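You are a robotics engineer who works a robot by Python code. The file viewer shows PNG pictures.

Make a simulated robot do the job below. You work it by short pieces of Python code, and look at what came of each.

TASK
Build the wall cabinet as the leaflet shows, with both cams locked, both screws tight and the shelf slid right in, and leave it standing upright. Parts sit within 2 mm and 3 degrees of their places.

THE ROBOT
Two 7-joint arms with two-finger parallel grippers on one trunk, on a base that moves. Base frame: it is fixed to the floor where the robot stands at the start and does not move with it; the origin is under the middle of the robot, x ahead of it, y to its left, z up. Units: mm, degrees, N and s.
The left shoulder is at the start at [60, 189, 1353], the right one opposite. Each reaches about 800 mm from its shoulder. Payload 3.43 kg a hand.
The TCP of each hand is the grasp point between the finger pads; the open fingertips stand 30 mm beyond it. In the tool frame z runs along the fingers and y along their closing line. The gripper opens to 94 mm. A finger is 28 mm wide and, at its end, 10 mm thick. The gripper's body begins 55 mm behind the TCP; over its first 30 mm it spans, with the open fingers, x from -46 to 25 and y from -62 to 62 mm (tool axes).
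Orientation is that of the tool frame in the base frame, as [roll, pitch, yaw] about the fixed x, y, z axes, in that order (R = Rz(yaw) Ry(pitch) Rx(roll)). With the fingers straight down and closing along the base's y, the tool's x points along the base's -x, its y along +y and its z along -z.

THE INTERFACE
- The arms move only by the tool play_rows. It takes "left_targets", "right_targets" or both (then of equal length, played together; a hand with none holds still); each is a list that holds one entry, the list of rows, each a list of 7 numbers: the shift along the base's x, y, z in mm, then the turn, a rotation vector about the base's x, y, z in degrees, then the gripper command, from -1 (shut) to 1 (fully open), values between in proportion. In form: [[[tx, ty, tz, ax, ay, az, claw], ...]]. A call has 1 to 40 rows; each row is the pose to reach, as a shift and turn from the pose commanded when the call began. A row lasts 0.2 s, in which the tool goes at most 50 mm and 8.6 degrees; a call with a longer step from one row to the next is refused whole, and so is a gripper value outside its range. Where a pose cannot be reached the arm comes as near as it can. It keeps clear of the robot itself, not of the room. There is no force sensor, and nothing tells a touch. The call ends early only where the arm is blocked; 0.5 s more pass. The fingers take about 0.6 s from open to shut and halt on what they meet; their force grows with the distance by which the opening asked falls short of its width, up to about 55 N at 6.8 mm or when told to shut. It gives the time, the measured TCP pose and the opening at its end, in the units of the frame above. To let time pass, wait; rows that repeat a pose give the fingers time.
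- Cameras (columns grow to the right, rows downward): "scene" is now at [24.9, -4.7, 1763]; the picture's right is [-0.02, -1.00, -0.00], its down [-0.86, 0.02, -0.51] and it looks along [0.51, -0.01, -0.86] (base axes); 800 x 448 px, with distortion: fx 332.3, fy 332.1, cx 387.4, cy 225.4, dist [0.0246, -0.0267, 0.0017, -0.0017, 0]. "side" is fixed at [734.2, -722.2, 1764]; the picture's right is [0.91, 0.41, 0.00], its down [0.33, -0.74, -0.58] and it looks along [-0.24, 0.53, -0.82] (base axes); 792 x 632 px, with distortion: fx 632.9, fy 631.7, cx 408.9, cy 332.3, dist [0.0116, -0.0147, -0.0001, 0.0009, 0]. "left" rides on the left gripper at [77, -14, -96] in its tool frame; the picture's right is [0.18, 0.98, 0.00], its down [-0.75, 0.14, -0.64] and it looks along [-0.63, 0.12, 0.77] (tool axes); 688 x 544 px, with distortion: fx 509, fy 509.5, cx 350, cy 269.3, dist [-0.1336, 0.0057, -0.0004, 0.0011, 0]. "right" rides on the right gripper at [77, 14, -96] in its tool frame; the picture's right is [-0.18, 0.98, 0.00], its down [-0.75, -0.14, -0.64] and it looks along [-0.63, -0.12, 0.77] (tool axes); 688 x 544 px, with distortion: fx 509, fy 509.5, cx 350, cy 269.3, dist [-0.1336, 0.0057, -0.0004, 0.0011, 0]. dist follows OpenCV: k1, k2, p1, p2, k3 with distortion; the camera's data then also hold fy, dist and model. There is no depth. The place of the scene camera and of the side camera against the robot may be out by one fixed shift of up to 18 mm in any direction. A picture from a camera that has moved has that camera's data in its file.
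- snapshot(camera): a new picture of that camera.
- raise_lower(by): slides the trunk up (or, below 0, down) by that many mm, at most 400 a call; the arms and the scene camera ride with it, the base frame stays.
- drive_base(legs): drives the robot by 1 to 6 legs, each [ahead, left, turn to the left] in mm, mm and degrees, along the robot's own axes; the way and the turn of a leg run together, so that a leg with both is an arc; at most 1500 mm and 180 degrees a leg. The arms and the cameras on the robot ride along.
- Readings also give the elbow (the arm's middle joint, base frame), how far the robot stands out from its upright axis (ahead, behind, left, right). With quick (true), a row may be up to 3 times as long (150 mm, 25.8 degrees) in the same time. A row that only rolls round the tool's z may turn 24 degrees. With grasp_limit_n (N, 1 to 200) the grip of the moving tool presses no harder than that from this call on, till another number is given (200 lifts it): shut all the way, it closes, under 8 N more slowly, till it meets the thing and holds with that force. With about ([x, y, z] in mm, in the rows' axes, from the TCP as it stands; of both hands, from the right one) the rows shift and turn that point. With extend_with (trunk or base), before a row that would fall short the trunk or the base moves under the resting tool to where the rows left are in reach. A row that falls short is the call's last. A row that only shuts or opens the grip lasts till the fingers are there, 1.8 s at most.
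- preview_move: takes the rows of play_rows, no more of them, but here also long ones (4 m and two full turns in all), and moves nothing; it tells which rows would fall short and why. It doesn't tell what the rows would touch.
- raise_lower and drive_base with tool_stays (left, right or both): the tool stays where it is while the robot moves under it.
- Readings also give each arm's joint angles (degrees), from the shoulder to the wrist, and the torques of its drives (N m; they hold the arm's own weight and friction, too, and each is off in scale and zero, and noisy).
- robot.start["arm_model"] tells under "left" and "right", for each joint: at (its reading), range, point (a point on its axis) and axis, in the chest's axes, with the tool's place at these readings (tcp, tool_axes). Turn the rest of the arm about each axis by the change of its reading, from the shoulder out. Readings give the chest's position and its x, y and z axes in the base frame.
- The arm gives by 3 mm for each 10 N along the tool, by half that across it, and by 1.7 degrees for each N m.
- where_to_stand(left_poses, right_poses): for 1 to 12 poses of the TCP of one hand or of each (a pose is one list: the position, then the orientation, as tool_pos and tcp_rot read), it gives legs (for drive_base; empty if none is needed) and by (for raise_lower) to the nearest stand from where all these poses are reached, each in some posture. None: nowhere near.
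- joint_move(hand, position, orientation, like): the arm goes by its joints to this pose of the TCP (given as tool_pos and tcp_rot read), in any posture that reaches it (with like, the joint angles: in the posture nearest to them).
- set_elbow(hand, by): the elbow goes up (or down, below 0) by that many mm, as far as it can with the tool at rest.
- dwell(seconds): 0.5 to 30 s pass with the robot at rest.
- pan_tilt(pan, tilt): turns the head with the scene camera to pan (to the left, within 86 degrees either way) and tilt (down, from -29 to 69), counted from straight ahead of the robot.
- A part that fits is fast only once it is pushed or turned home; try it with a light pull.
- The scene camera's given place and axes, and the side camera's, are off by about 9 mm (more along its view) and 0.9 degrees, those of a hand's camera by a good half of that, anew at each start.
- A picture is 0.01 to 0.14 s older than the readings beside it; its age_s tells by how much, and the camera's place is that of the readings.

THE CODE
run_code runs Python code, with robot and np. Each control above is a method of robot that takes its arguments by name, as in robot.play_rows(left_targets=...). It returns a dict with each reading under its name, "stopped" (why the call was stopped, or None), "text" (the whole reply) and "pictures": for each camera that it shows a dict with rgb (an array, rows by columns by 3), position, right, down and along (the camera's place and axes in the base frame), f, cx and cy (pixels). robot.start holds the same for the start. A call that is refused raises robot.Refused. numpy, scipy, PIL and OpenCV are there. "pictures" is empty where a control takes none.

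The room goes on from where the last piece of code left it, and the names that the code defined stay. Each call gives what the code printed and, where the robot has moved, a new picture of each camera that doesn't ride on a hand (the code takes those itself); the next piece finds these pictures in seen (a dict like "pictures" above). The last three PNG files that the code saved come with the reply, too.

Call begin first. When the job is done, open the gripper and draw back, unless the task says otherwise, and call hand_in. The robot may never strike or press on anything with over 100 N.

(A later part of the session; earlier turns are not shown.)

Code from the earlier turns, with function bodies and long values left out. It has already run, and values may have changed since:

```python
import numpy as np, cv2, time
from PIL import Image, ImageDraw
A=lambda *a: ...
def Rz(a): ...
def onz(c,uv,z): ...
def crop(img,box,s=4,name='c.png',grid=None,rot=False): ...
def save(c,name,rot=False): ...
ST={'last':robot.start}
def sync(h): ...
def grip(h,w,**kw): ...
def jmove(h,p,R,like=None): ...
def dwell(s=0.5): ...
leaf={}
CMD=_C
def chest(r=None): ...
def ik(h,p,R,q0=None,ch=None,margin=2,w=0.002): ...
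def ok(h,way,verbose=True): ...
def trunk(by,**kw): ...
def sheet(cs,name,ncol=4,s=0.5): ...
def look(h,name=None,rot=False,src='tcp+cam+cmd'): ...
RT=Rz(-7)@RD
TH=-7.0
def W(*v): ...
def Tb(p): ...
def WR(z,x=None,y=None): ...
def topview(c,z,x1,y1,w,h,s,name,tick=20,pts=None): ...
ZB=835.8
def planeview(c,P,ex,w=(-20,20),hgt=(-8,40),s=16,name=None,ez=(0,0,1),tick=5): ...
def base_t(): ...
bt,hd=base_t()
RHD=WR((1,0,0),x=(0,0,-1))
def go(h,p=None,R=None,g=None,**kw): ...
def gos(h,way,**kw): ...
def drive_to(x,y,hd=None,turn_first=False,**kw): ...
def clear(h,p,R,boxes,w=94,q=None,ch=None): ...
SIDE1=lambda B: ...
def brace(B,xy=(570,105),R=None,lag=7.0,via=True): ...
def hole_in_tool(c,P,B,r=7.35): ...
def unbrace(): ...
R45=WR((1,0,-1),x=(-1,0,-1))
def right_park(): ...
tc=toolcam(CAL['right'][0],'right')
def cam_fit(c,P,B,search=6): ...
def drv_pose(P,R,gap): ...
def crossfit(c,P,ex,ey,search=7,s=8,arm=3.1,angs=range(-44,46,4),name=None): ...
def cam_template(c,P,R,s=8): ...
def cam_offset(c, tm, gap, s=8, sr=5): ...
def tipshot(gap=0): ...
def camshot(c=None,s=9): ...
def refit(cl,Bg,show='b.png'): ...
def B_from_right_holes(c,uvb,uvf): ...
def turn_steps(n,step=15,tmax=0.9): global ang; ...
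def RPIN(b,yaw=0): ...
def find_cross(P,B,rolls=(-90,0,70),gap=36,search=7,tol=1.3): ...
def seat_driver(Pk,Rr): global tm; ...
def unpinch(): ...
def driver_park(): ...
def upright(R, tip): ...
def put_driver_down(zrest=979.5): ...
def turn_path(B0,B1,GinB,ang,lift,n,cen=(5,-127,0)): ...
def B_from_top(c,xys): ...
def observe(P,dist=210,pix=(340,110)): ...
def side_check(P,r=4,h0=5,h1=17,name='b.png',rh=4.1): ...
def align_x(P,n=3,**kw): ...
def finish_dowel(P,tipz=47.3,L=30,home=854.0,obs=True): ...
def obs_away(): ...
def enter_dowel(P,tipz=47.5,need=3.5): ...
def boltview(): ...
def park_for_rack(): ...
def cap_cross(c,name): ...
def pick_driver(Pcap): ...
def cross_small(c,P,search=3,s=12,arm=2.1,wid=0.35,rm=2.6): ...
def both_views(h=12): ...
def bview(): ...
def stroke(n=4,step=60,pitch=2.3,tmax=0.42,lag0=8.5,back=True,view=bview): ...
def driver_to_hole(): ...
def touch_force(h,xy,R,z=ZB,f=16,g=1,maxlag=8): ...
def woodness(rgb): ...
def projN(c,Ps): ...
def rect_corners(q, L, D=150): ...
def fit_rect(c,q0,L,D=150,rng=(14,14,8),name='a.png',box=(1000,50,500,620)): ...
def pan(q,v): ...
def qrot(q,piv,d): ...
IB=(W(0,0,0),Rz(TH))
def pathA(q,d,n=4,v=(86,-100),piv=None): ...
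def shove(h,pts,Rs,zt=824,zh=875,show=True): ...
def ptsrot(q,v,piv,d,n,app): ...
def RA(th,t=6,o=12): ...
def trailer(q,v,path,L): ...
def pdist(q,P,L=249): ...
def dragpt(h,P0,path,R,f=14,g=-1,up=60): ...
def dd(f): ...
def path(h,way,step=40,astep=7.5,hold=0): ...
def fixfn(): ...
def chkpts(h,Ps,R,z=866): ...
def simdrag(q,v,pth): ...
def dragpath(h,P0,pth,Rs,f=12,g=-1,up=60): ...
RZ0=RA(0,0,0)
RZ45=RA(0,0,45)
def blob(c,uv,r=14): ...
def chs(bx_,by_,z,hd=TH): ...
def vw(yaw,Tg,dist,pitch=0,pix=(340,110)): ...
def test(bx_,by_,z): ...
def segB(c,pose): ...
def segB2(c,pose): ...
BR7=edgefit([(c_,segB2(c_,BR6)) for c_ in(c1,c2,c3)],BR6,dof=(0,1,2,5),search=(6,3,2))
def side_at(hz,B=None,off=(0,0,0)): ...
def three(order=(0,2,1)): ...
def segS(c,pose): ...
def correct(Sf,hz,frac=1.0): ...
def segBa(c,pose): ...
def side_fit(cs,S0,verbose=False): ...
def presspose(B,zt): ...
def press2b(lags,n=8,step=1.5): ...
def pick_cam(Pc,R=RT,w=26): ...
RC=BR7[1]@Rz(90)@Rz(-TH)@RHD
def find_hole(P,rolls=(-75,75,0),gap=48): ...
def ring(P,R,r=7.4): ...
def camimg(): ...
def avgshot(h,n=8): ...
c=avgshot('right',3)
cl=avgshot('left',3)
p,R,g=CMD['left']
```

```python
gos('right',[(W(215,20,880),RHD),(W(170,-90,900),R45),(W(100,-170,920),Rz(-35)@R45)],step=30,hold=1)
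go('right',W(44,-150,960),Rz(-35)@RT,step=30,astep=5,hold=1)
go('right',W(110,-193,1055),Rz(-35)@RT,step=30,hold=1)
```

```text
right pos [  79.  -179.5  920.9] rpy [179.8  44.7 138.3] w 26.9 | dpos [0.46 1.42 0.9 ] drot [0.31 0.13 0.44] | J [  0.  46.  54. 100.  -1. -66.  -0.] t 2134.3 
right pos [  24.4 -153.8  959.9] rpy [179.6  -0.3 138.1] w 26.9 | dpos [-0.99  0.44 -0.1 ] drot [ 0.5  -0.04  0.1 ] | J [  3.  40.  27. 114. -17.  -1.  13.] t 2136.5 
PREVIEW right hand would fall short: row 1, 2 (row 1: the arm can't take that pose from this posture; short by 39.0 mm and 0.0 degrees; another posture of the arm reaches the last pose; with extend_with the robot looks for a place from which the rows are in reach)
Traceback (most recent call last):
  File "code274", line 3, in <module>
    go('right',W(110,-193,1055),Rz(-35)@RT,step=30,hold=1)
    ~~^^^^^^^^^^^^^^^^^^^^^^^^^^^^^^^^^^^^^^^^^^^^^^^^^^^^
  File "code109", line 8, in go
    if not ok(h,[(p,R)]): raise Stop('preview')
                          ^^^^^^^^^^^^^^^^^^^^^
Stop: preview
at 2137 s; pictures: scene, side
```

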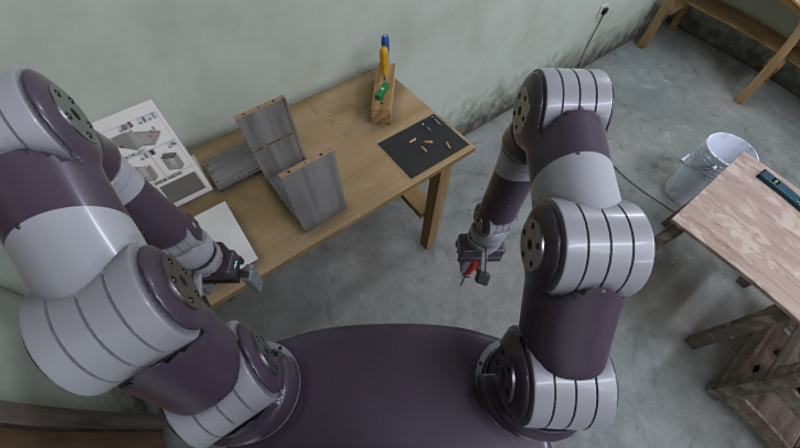

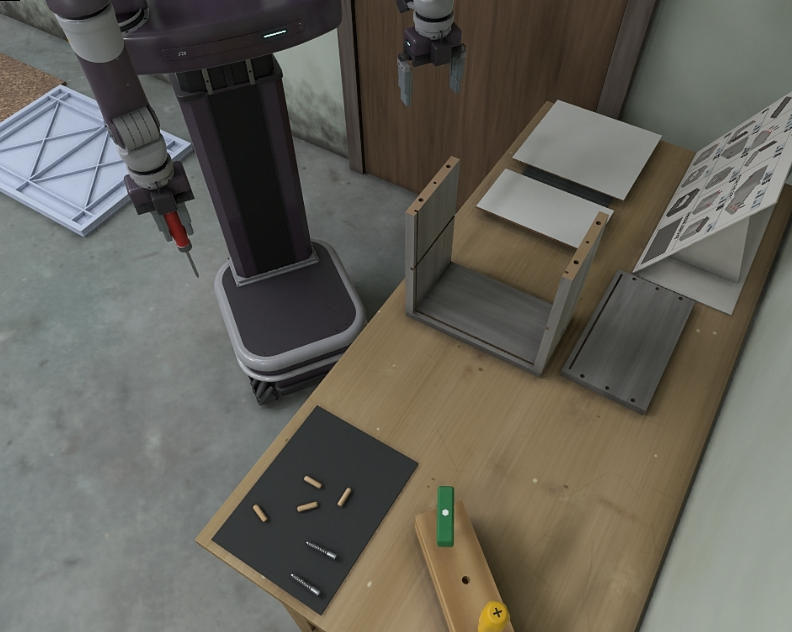

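```python
jmove('right',W(110,-193,1055),Rz(-35)@RT,like=(2,30,15,110,0,20,-2)); CMD['right'][2]=-1
trunk(1372-chest()[0][2]); dwell(0.8); sync('left'); sync('right'); CMD['right'][2]=-1
drive_to(-122,221,TH,turn_first=True); CMD['right'][2]=-1
bt,_=base_t()
go('left',W(bt[0]+350,bt[1]+360,1160),RT,g=1,quiet=True); go('right',W(bt[0]+400,bt[1]-250,1160),RT,quiet=True)
drive_to(265,-110,TH); CMD['right'][2]=-1
c=look('right'); crop(c,(300,8,360,78),8,'a.png',grid=10);
for ps in(160,-160,150):
    print(ps,ik('left',W(800,53+(20 if ps>0 else -20),965),Rz(ps)@RT,q0=A(0,60,20,80,0,20,-ps*1.)))
```

```text
right pos [  86.2 -204.6 1054.6] rpy [-179.6   -0.3  138. ] w 26.9 | dpos [ 0.54  0.37 -0.4 ] drot [-0.1   0.49  0.  ] | J [  2.  35.  11. 111.  -1.  23.  -2.] t 2137.6 
chest [-92.5, 231.5, 1371.3] None []
base [-92.8, 231.9, -6.5] chest [-92.9, 233.2, 1372.0] None []
base(table) (array([-120.37,  218.86]), -6.5) L [ 146.73  551.09 1140.4 ] R [ 308.19   22.22 1144.2 ]
base [249.5, -142.0, -6.3] chest [256.2, -146.1, 1372.7] None []
base(table) (array([ 264.01, -107.83]), -6.6) L [ 619.82  248.59 1159.7 ] R [ 668.33 -361.45 1161.1 ]
160 (array([  -4.93,   83.97,  -12.31,   87.25,  -24.78,   17.39, -170.  ]), 27.85880800412148)
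-160 (array([ -2.85,  83.53, -12.31,  89.37,  31.71,  14.1 , 170.  ]), 33.014991298939364)
150 (array([  -4.9 ,   83.16,  -12.31,   90.85,  -35.03,   12.62, -170.  ]), 33.47623678671879)
at 2151 s; pictures: scene, side, a.png
```

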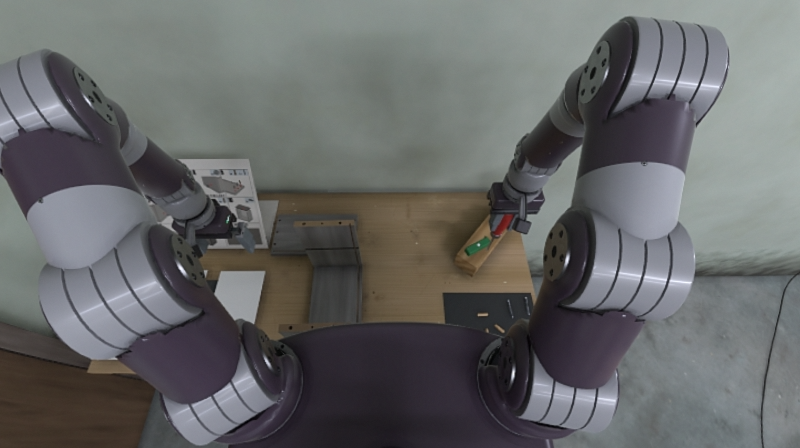

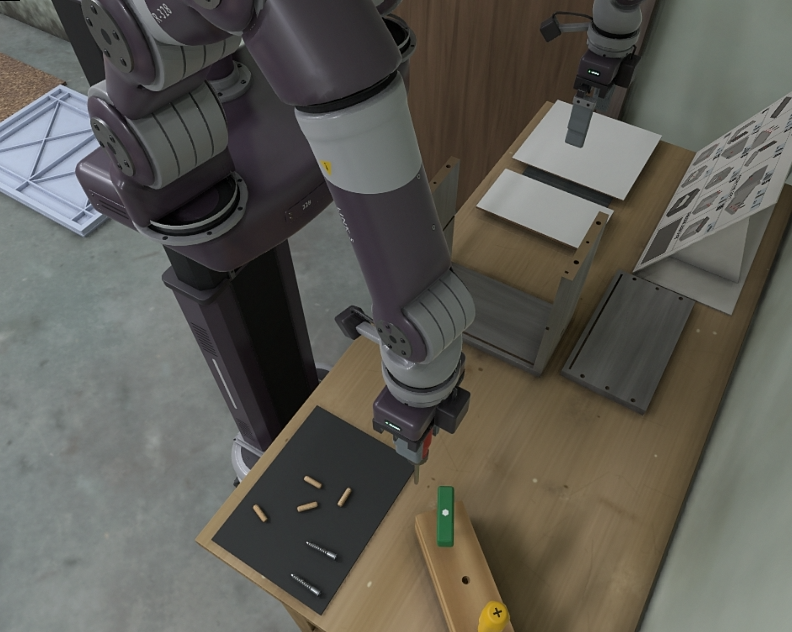

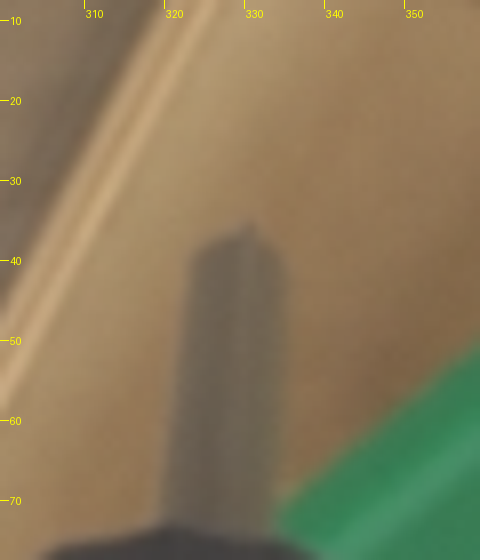

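```python
go('left',W(720,200,1170),Rz(-80)@RT,astep=8,quiet=True)
go('left',W(825,95,1160),Rz(-155)@RT,astep=8)
p_=W(825,95,1010); R_=Rz(-155)@RT
BOX_side=(IB,(696,-31,820),(718,125,1086))
r=ik('left',p_,R_); print(r, clear('left',p_,R_,[BOX_side],q=r[0]))
print(ok('left',[(p_,R_)]))
```

```text
left pos [ 830.5   -7.  1159.5] rpy [179.9   0.   17.8] w 94.2 | dpos [ 0.07 -0.75 -0.5 ] drot [-0.1  -0.03 -0.2 ] | J [   1.   50.   10.   73.    0.   47. -157.] t 2156.3 
(array([   1.25,   70.21,   12.03,   61.61,   -0.1 ,   36.06, -156.64]), 3.121961502224108e-05) [41]
True
at 2156 s; pictures: scene, side
```

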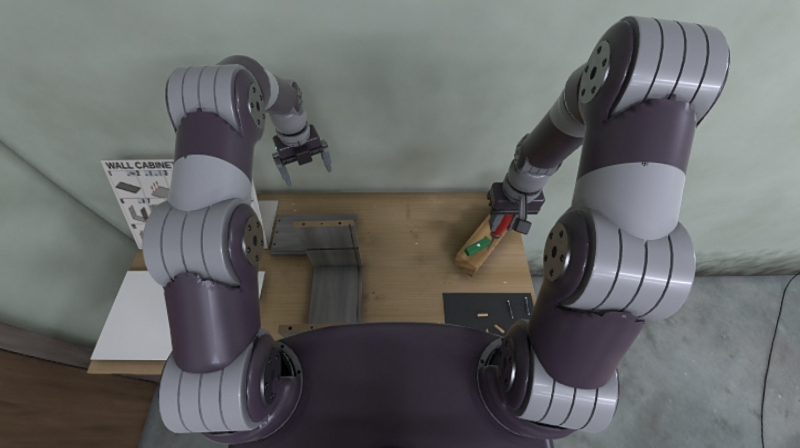

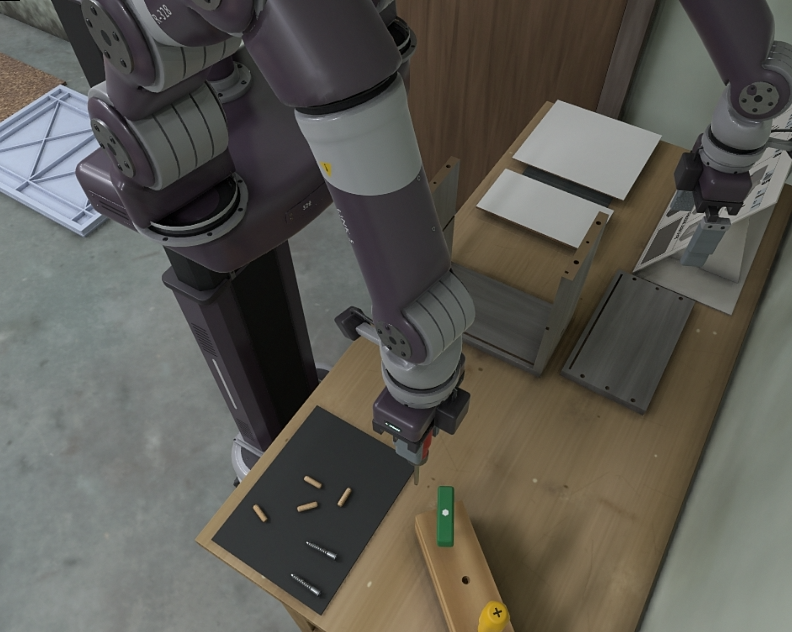

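```python
go('left',W(822,92,1000),R_,step=25,hold=3,quiet=True)
cl=avgshot('left',6); save(cl,'a.png'); planeview(cl,W(715,51,860.6),W(0,1,0),(-30,30),(-45,20),12,'b.png');
f=crossfit(cl,W(715,51,860.6),W(0,1,0),(0,0,1),8,angs=range(-44,46,1)); print(Tb(f['P']),f['ang'],f['score'])
go('left',W(825,95,1160),R_,quiet=True)
go('left',W(720,200,1170),Rz(-80)@RT,astep=8,quiet=True); go('left',W(620,250,1160),RT,astep=8,quiet=True)
```

```text
[715.    57.87 858.22] -5 0.8667093515396118
at 2166 s; pictures: scene, side, a.png, b.png
```

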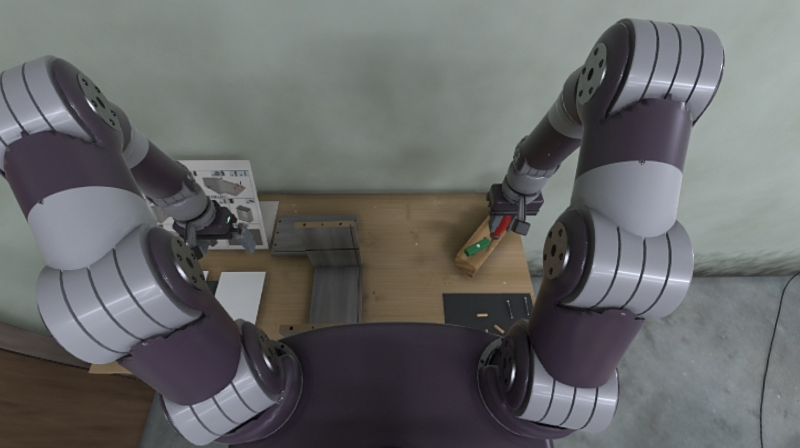

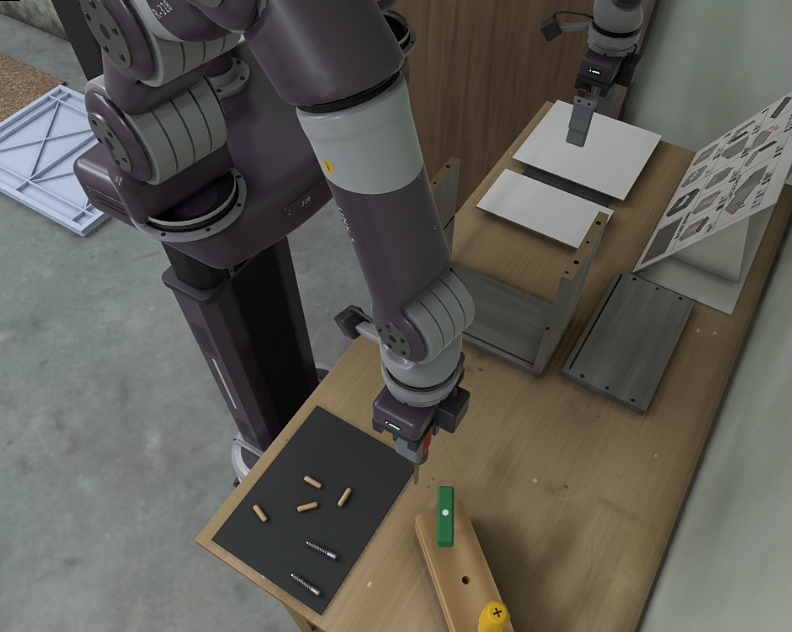

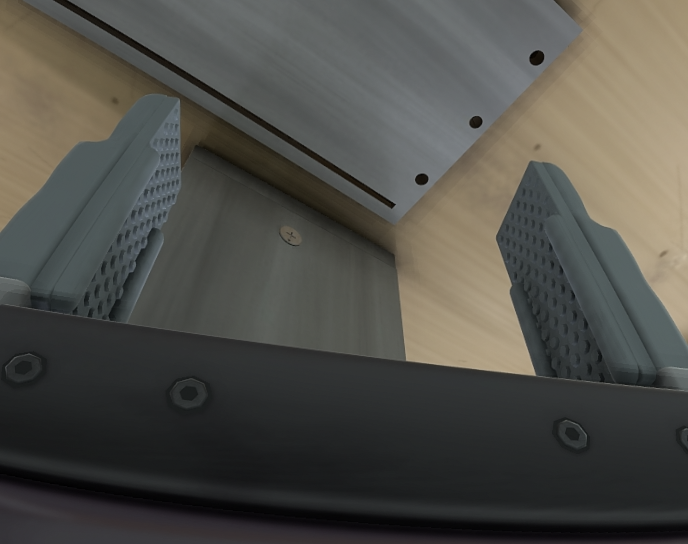

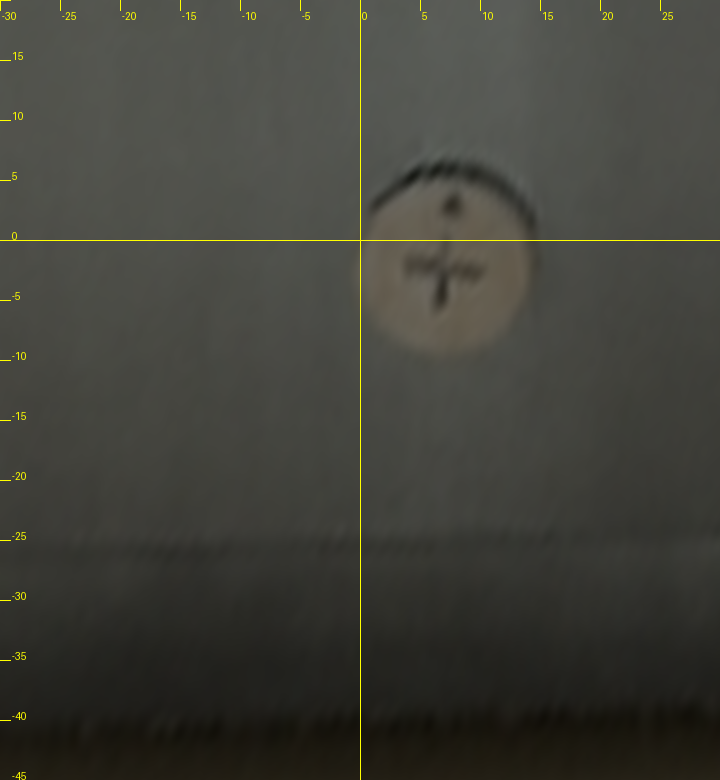

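```python
TIPD=onz(tc,(329.4,38.0),157.3); print(TIPD)
driver_to_hole()
```

```text
[ -0.73  -0.91 157.3 ]
[ 769.46 -404.24  891.5 ] 4.78037685812748 0.4941669739313813 d [ -0.8   -0.01 -23.51]
at 2171 s; pictures: scene, side, a.png
```

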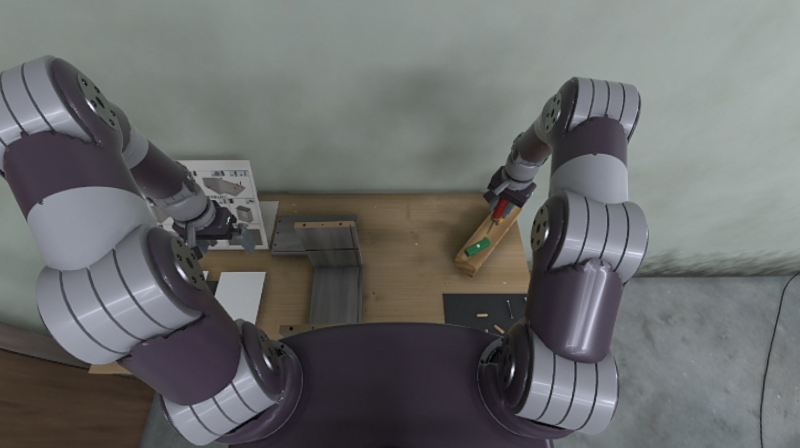

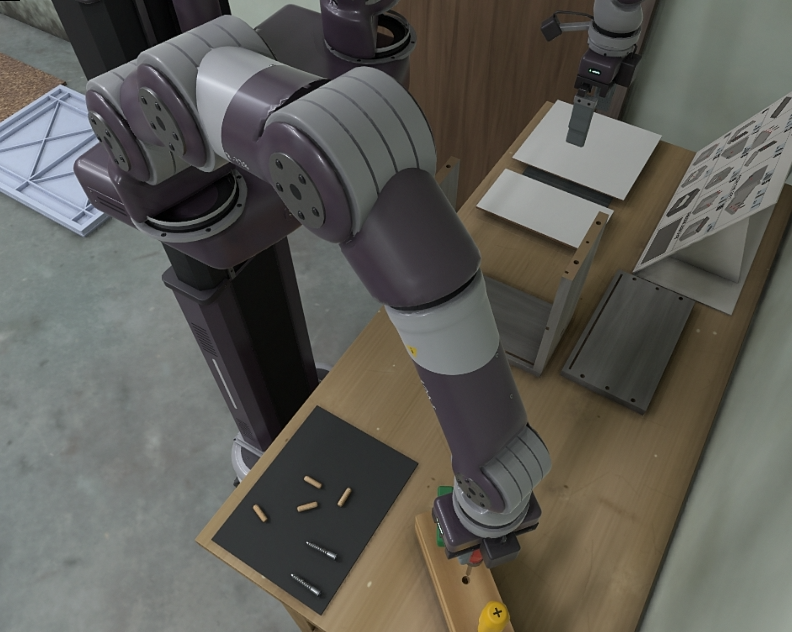

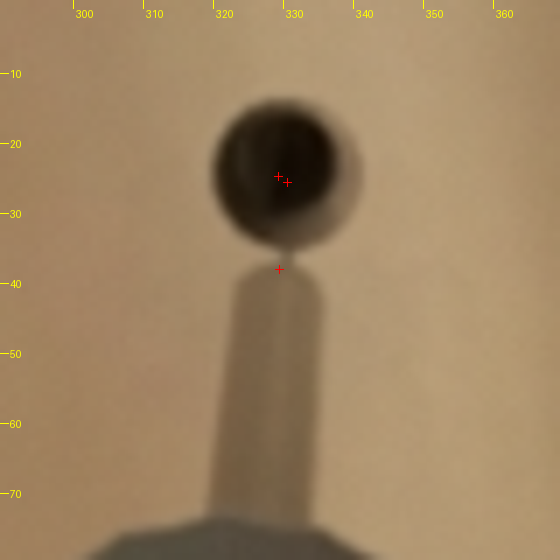

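```python
put_driver_down()
go('right',W(700,-320,1130),RT,g=1,quiet=True)
print(type(leaf), [k for k in (leaf.keys() if isinstance(leaf,dict) else [])][:8])
import os; print([f for f in os.listdir('.') if f.endswith('.png')])
```

```text
1.5 lag -0.4 e [ 0.93 -1.15 -0.41] F [ 1. -1. -2.] p [ 713.8 -495.2  982.9] w 26.9
3.0 lag -0.4 e [ 0.86 -1.77 -0.37] F [ 1. -0. -2.] p [ 714.5 -494.9  982.9] w 26.9
4.5 lag 1.1 e [ 0.94 -1.6   1.1 ] F [ 1. -1.  1.] p [ 714.6 -494.7  982.8] w 26.9
6.0 lag 3.3 e [ 1.31 -1.56  3.34] F [-1. -0.  8.] p [ 714.7 -494.6  982.8] w 26.9
right pos [ 715.4 -495.5  982.4] rpy [179.8  -0.2 132.1] w 50.1 | dpos [ 1.1  -1.93  1.06] drot [-0.14  0.05 -0.36] | J [14. 70. 12. 74.  1. 24. 27.] t 2178.4 
right pos [ 714.7 -495.9 1075.4] rpy [179.8  -0.2 132.1] w 50.1 | dpos [ 0.4  -2.33  0.4 ] drot [-0.14  0.05 -0.36] | J [14. 55. 11. 84.  0. 30. 27.] t 2180.0 
<class 'dict'> [(80, 215), (210, 215), (340, 215), 'A', 'B', 'C', 'D', 'E']
['r.png', 'a.png', 'c.png', 'l.png', 'b.png']
at 2182 s; pictures: scene, side
```

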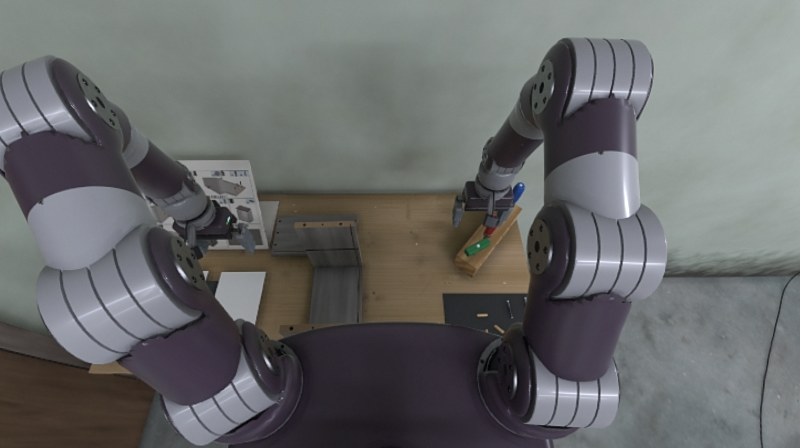

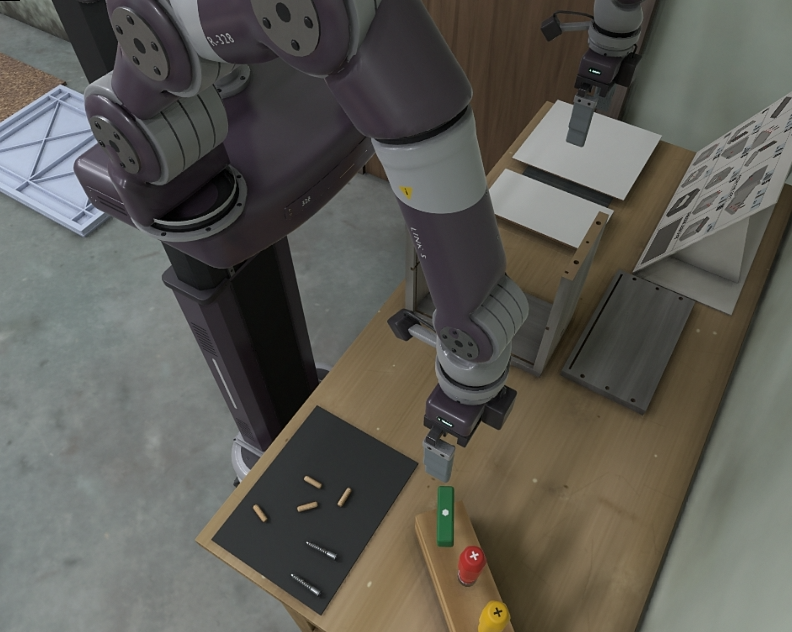

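```python
print({k:(type(v).__name__) for k,v in leaf.items()})
ims=[v['rgb'] if isinstance(v,dict) else np.array(v) for k,v in leaf.items() if isinstance(k,str)]
sheet(ims,'a.png',3,0.8)
```

```text
{(80, 215): 'dict', (210, 215): 'dict', (340, 215): 'dict', 'A': 'dict', 'B': 'dict', 'C': 'dict', 'D': 'dict', 'E': 'dict'}
at 2182 s; pictures: a.png
```

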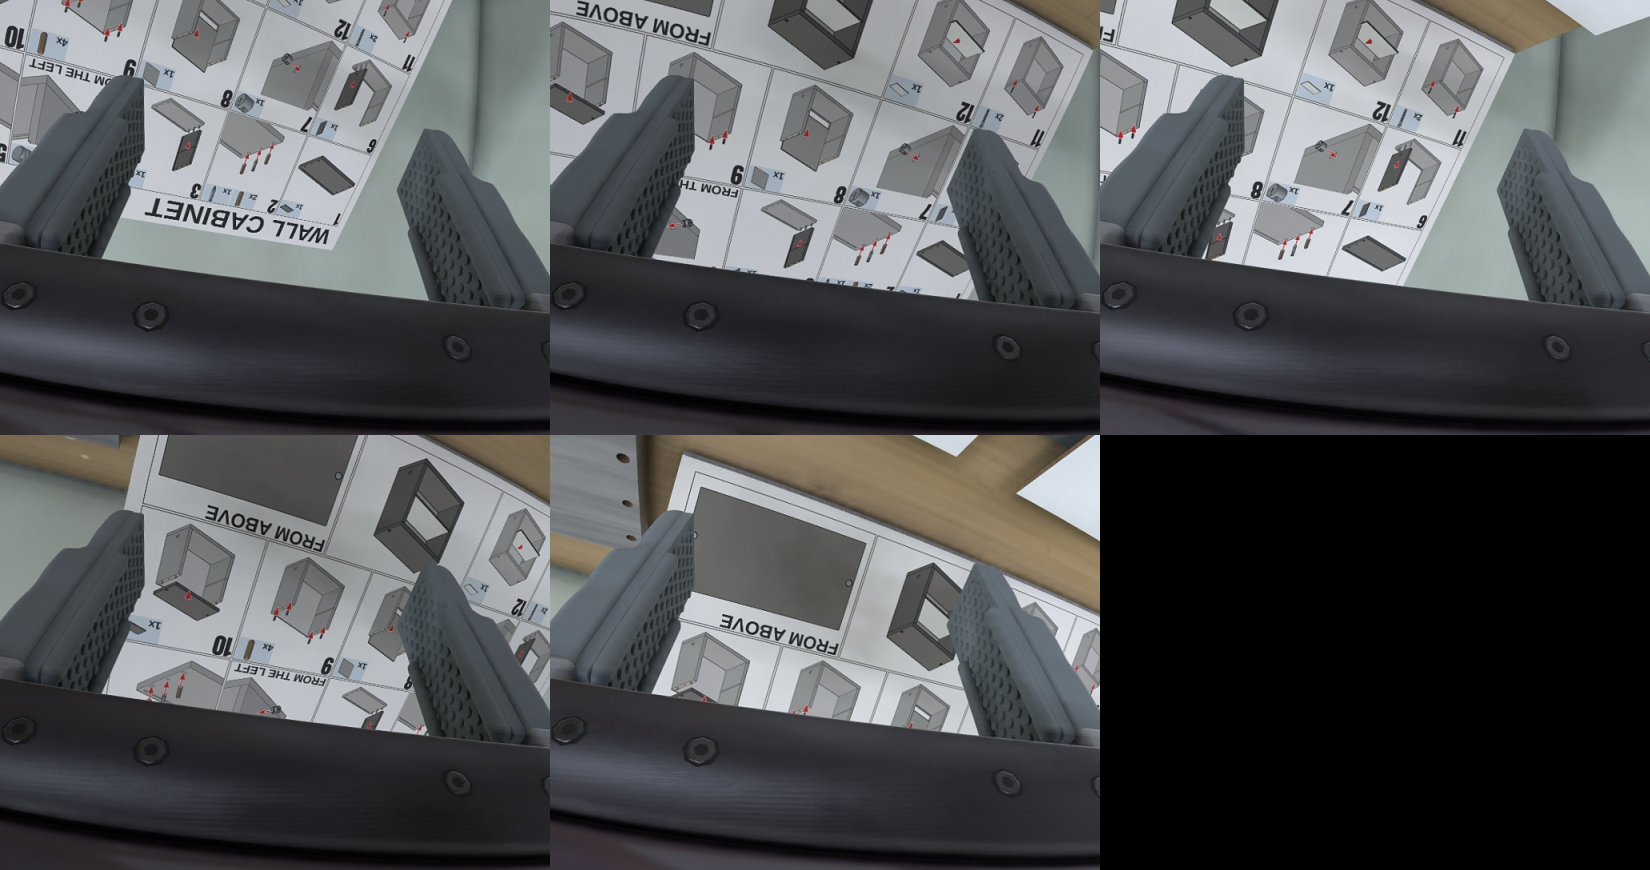

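```python
a_=np.array(crop(leaf['B'],(240,70,420,260),4,None,rot=True)); b_=np.array(crop(leaf['D'],(440,10,620,200),4,None,rot=True))
Image.fromarray(np.hstack([a_,b_])).save('a.png')
Image.fromarray(np.array(crop(leaf['C'],(240,0,500,160),5,None,rot=True))).save('b.png')
```

```text
at 2182 s; pictures: a.png, b.png
```

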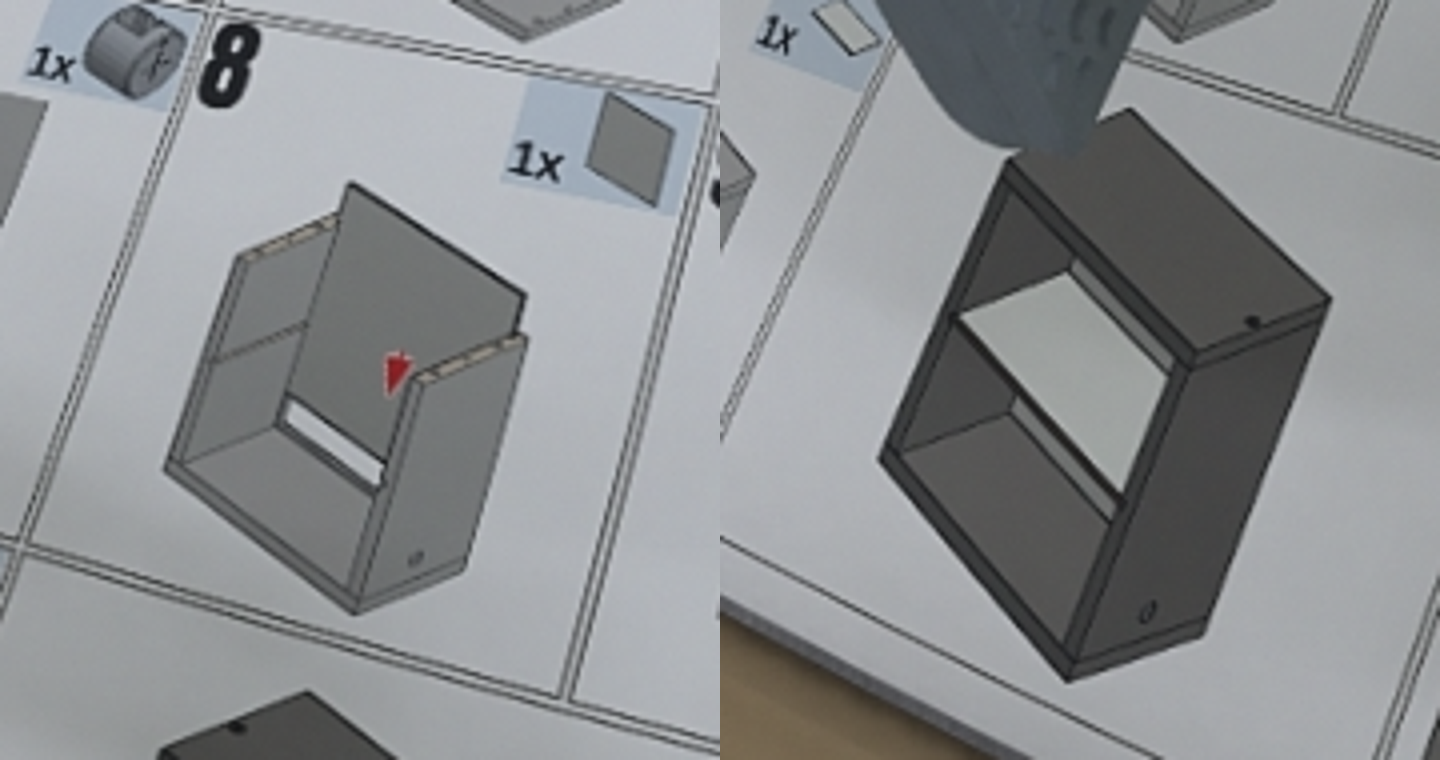

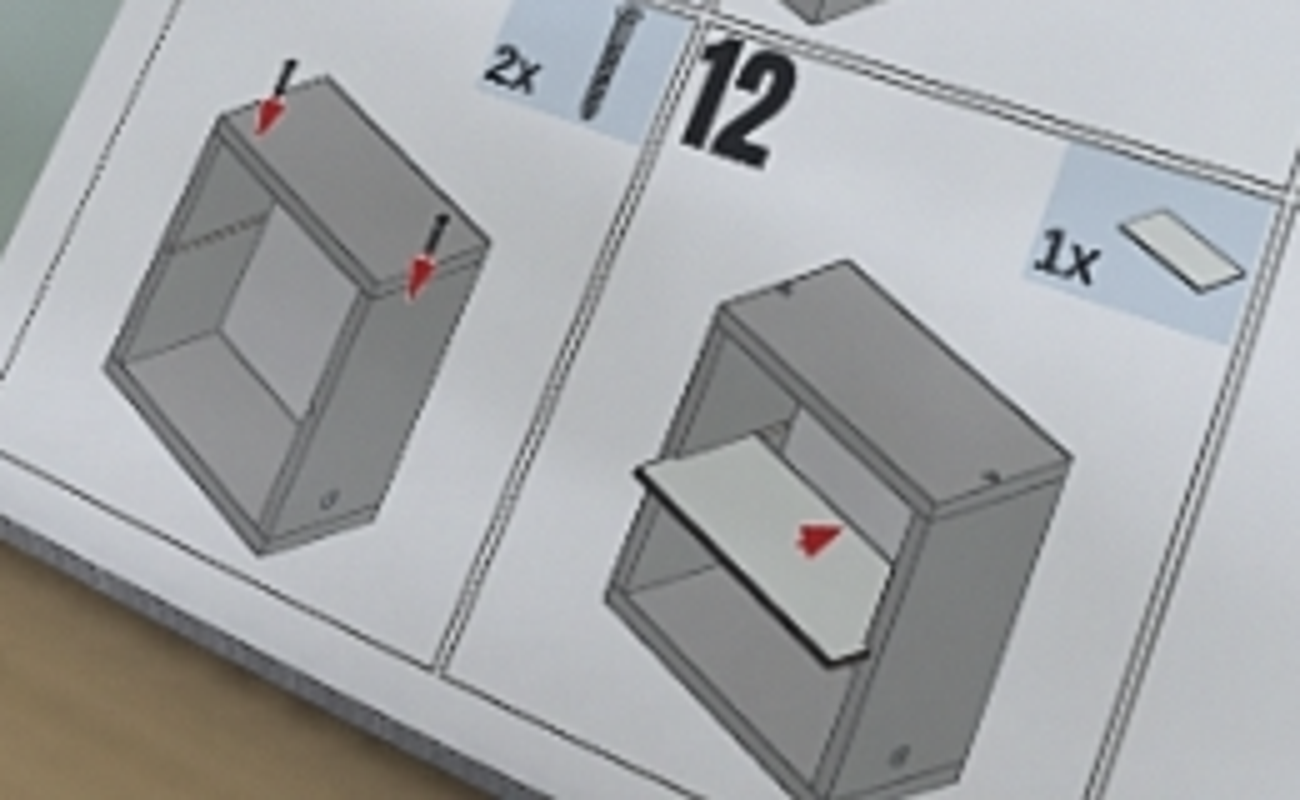

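```python
go('right',W(640,-300,1170),RT,g=1,quiet=True)
drive_to(0,-110,TH)
drive_to(0,400,TH)
go('left',W(470,580,1130),RT,hold=3); c1=look('left','a.png',rot=True)
go('right',W(470,345,1130),RT,hold=3); c2=look('right','b.png',rot=True)
```

```text
base [-5.8, -109.9, -6.5] chest [-11.3, -110.7, 1378.0] None []
base(table) (array([   7.84, -109.76]), -6.5) L [ 357.99  246.77 1160.3 ] R [ 376.79 -304.25 1170.9 ]
base [44.5, 392.5, -6.2] chest [45.0, 391.5, 1376.6] None []
base(table) (array([ -3.65, 394.9 ]), -6.2) L [ 346.86  755.91 1160.8 ] R [ 368.35  204.31 1169.7 ]
left pos [ 536.3  518.7 1129.6] rpy [-179.9    0.   173.2] w 94.2 | dpos [-0.88  0.3  -0.4 ] drot [-0.1   0.01  0.2 ] | J [-1. 37. 23. 91.  0. 29.  0.] t 2194.7 
right pos [ 509.   286.5 1130.5] rpy [180.    0.  173.1] w 93.7 | dpos [0.46 1.35 0.5 ] drot [ 0.  -0.   0.1] | J [-18.  44.  13.  91.  -0.  32.  19.] t 2197.0
at 2197 s; pictures: scene, side, a.png, b.png
```

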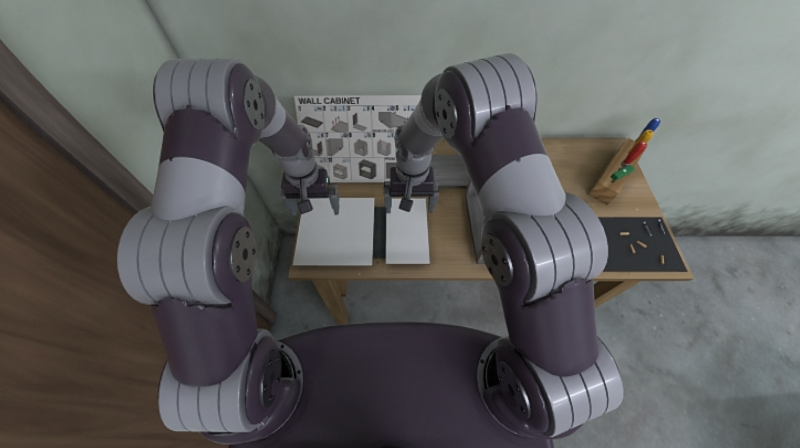

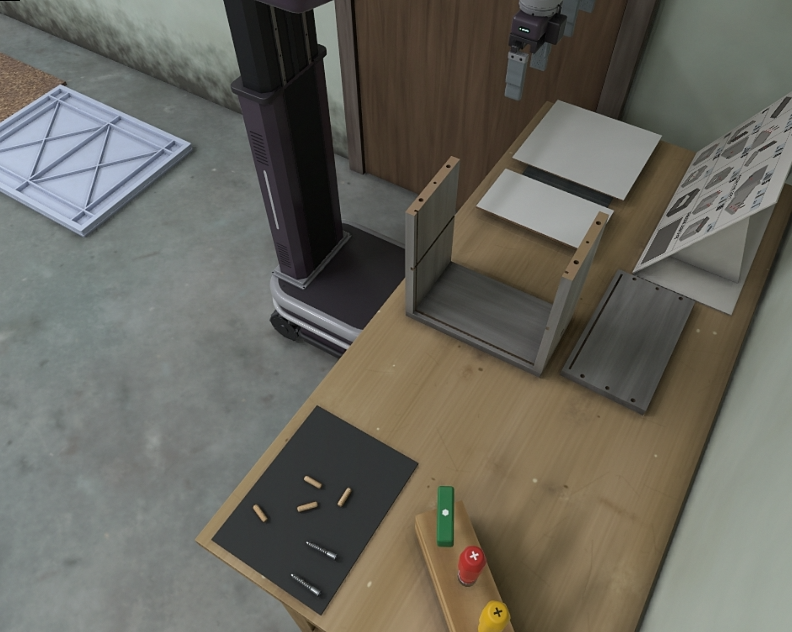

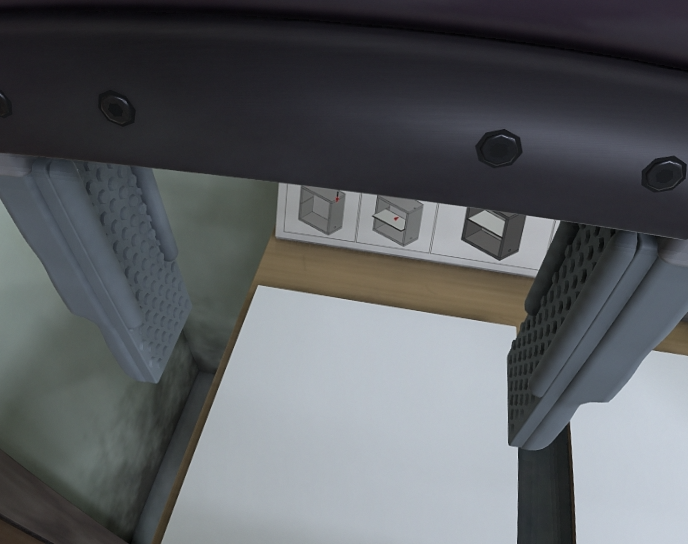

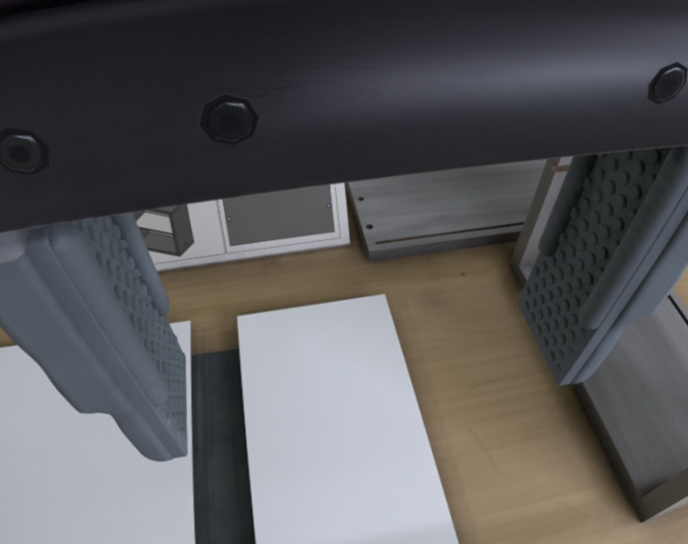

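```python
go('left',W(375,575,1150),RT,hold=3,quiet=True); c3=look('left')
go('right',W(375,350,1150),RT,hold=3,quiet=True); c4=look('right')
topview(c3,850,720,760,380,330,2.2,'a.png'); topview(c4,850,720,560,330,330,2.2,'b.png')
print(ST['last']['left_joint angles'],ST['last']['right_joint angles'])
```

```text
[-2.4, 20.4, 30.1, 110.9, 0.5, 18.5, 1.5] [-23.8, 28.8, 19.6, 110.6, -0.2, 20.9, 24.7]
at 2201 s; pictures: scene, side, a.png, b.png
```

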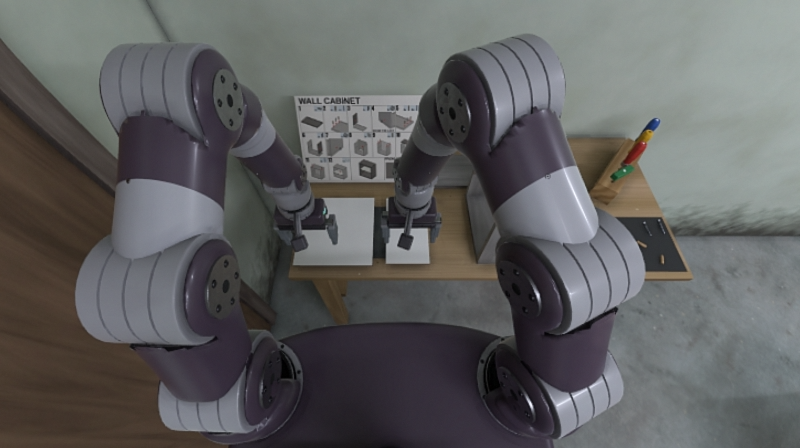

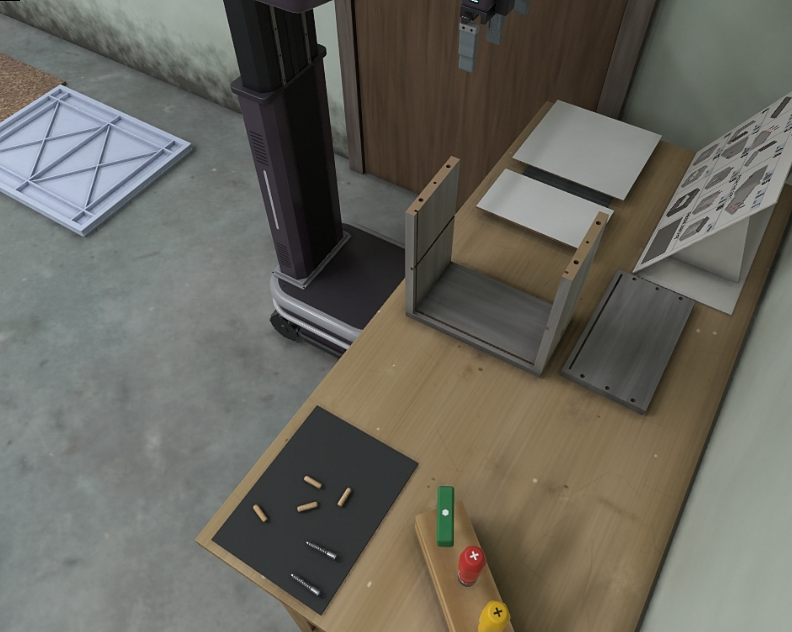

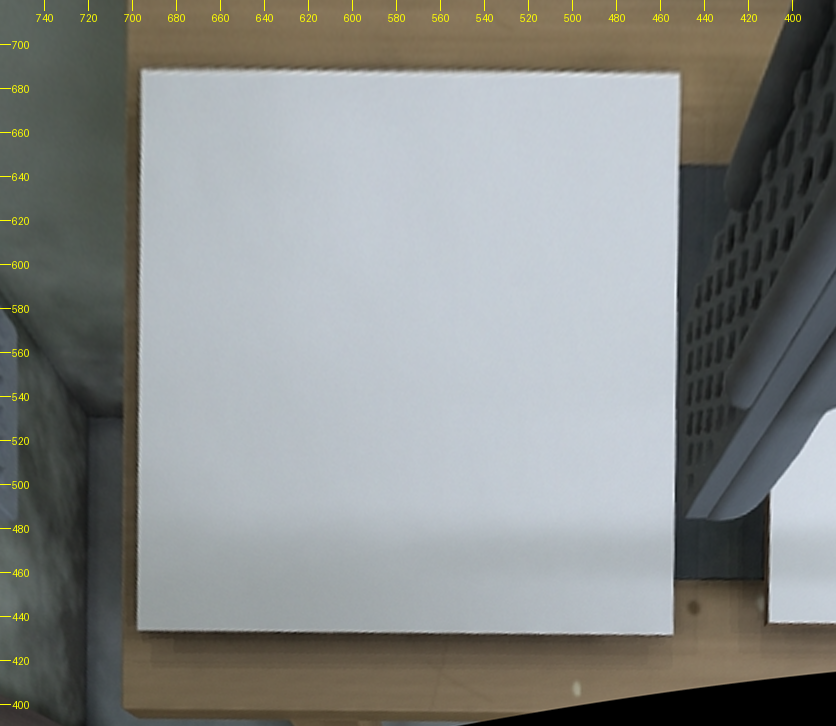

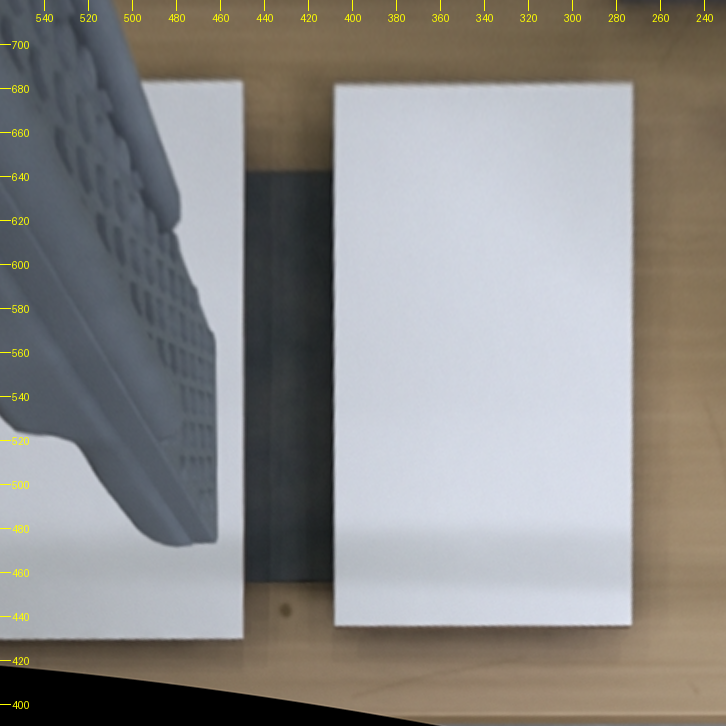

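```python
go('right',W(400,150,1160),RT,quiet=True); go('left',W(420,575,1100),RZ0,quiet=True)
drive_to(-90,386,TH)
go('right',W(300,130,1190),RT,quiet=True)
trunk(1280-chest()[0][2]); dwell(0.8); sync('left'); sync('right')
RHZ0=WR((1,0,0),x=(0,1,0))
go('left',W(400,575,960),RZ0,quiet=True)
gos('left',[(W(370,575,930),RZ45),(W(345,575,880),RHZ0)],hold=3)
c1=look('left','a.png')
go('left',W(345,575,843),RHZ0,hold=3); c2=look('left','b.png')
```

```text
base [-46.0, 391.9, -6.3] chest [-42.8, 393.6, 1377.4] None []
base(table) (array([-93.02, 383.42]), -6.3) L [ 333.43  566.66 1098.7 ] R [ 314.98  142.55 1160.4 ]
chest [-42.7, 393.9, 1280.6] None []
left pos [412.7 530.8 878.5] rpy [90.  0. 83.] w 94.2 | dpos [ 0.2   2.13 -1.5 ] drot [ 0. -0.  0.] | J [  -0.   85.   59.   54.   -0. -108.  -90.] t 2217.2 
left pos [411.4 531.1 843.5] rpy [90.1  0.  82.9] w 94.2 | dpos [-1.1   2.43  0.5 ] drot [ 0.01  0.1  -0.1 ] | J [  -0.   95.   54.   46.   -0. -105.  -90.] t 2218.1
at 2218 s; pictures: scene, side, a.png, b.png
```

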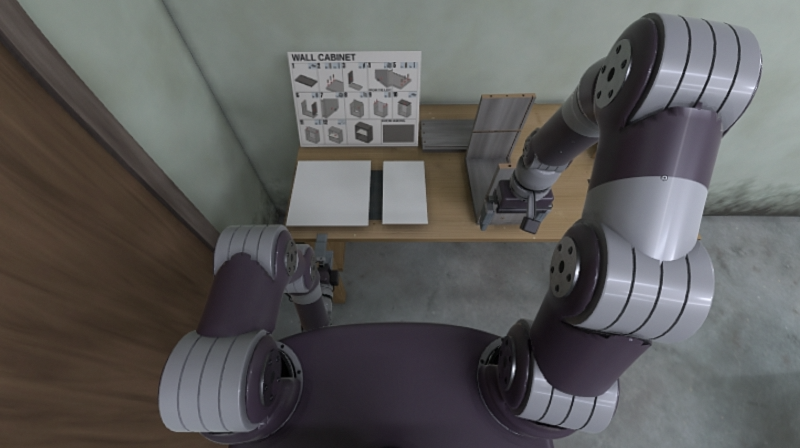

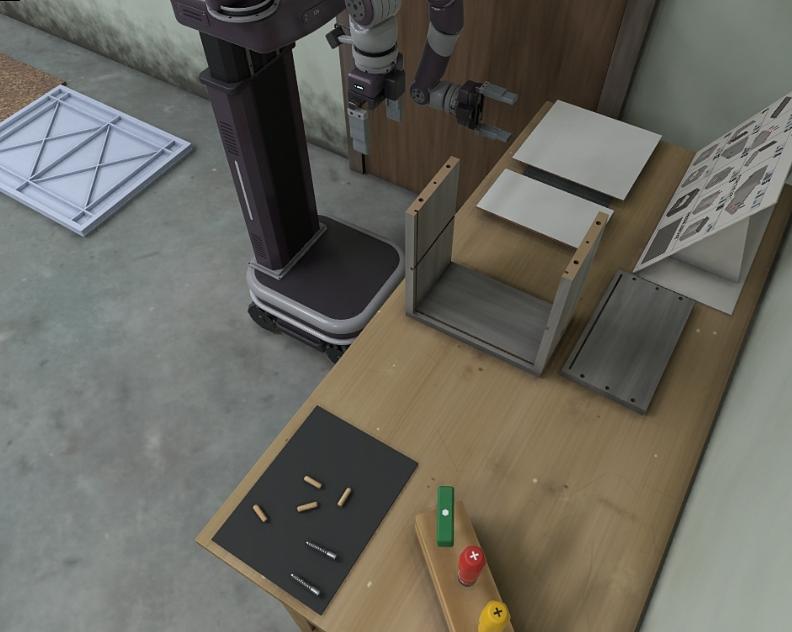

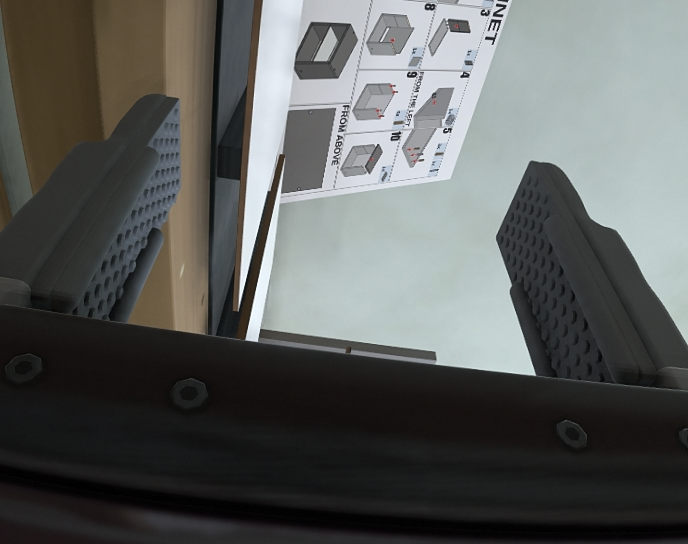

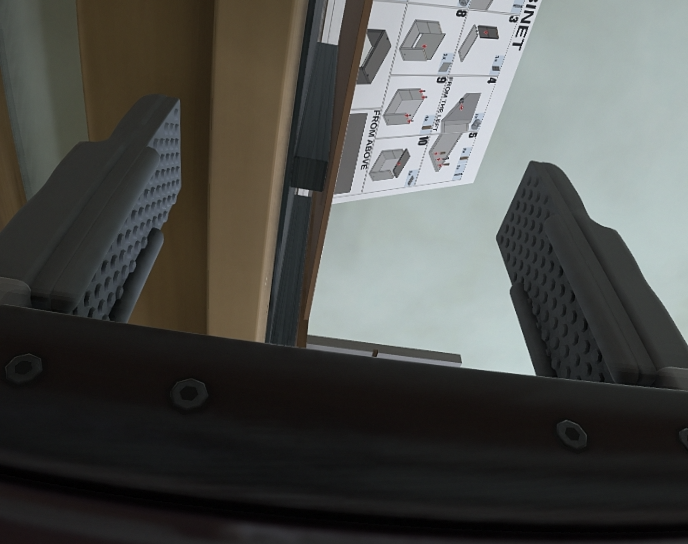

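```python
a_=planeview(c1,W(432,575,820),W(0,-1,0),(-40,150),(-10,50),6,'a.png',tick=10)
a_=planeview(c2,W(432,575,820),W(0,-1,0),(-40,150),(-10,50),6,'b.png',tick=10)
a_=planeview(c2,W(458,575,820),W(0,-1,0),(-40,150),(-10,50),6,'c.png',tick=10)
print(Tb(c1['position']),Tb(c2['position']))
```

```text
[250.61 647.8  867.11] [249.81 647.55 831.27]
at 2218 s; pictures: a.png, b.png, c.png
```

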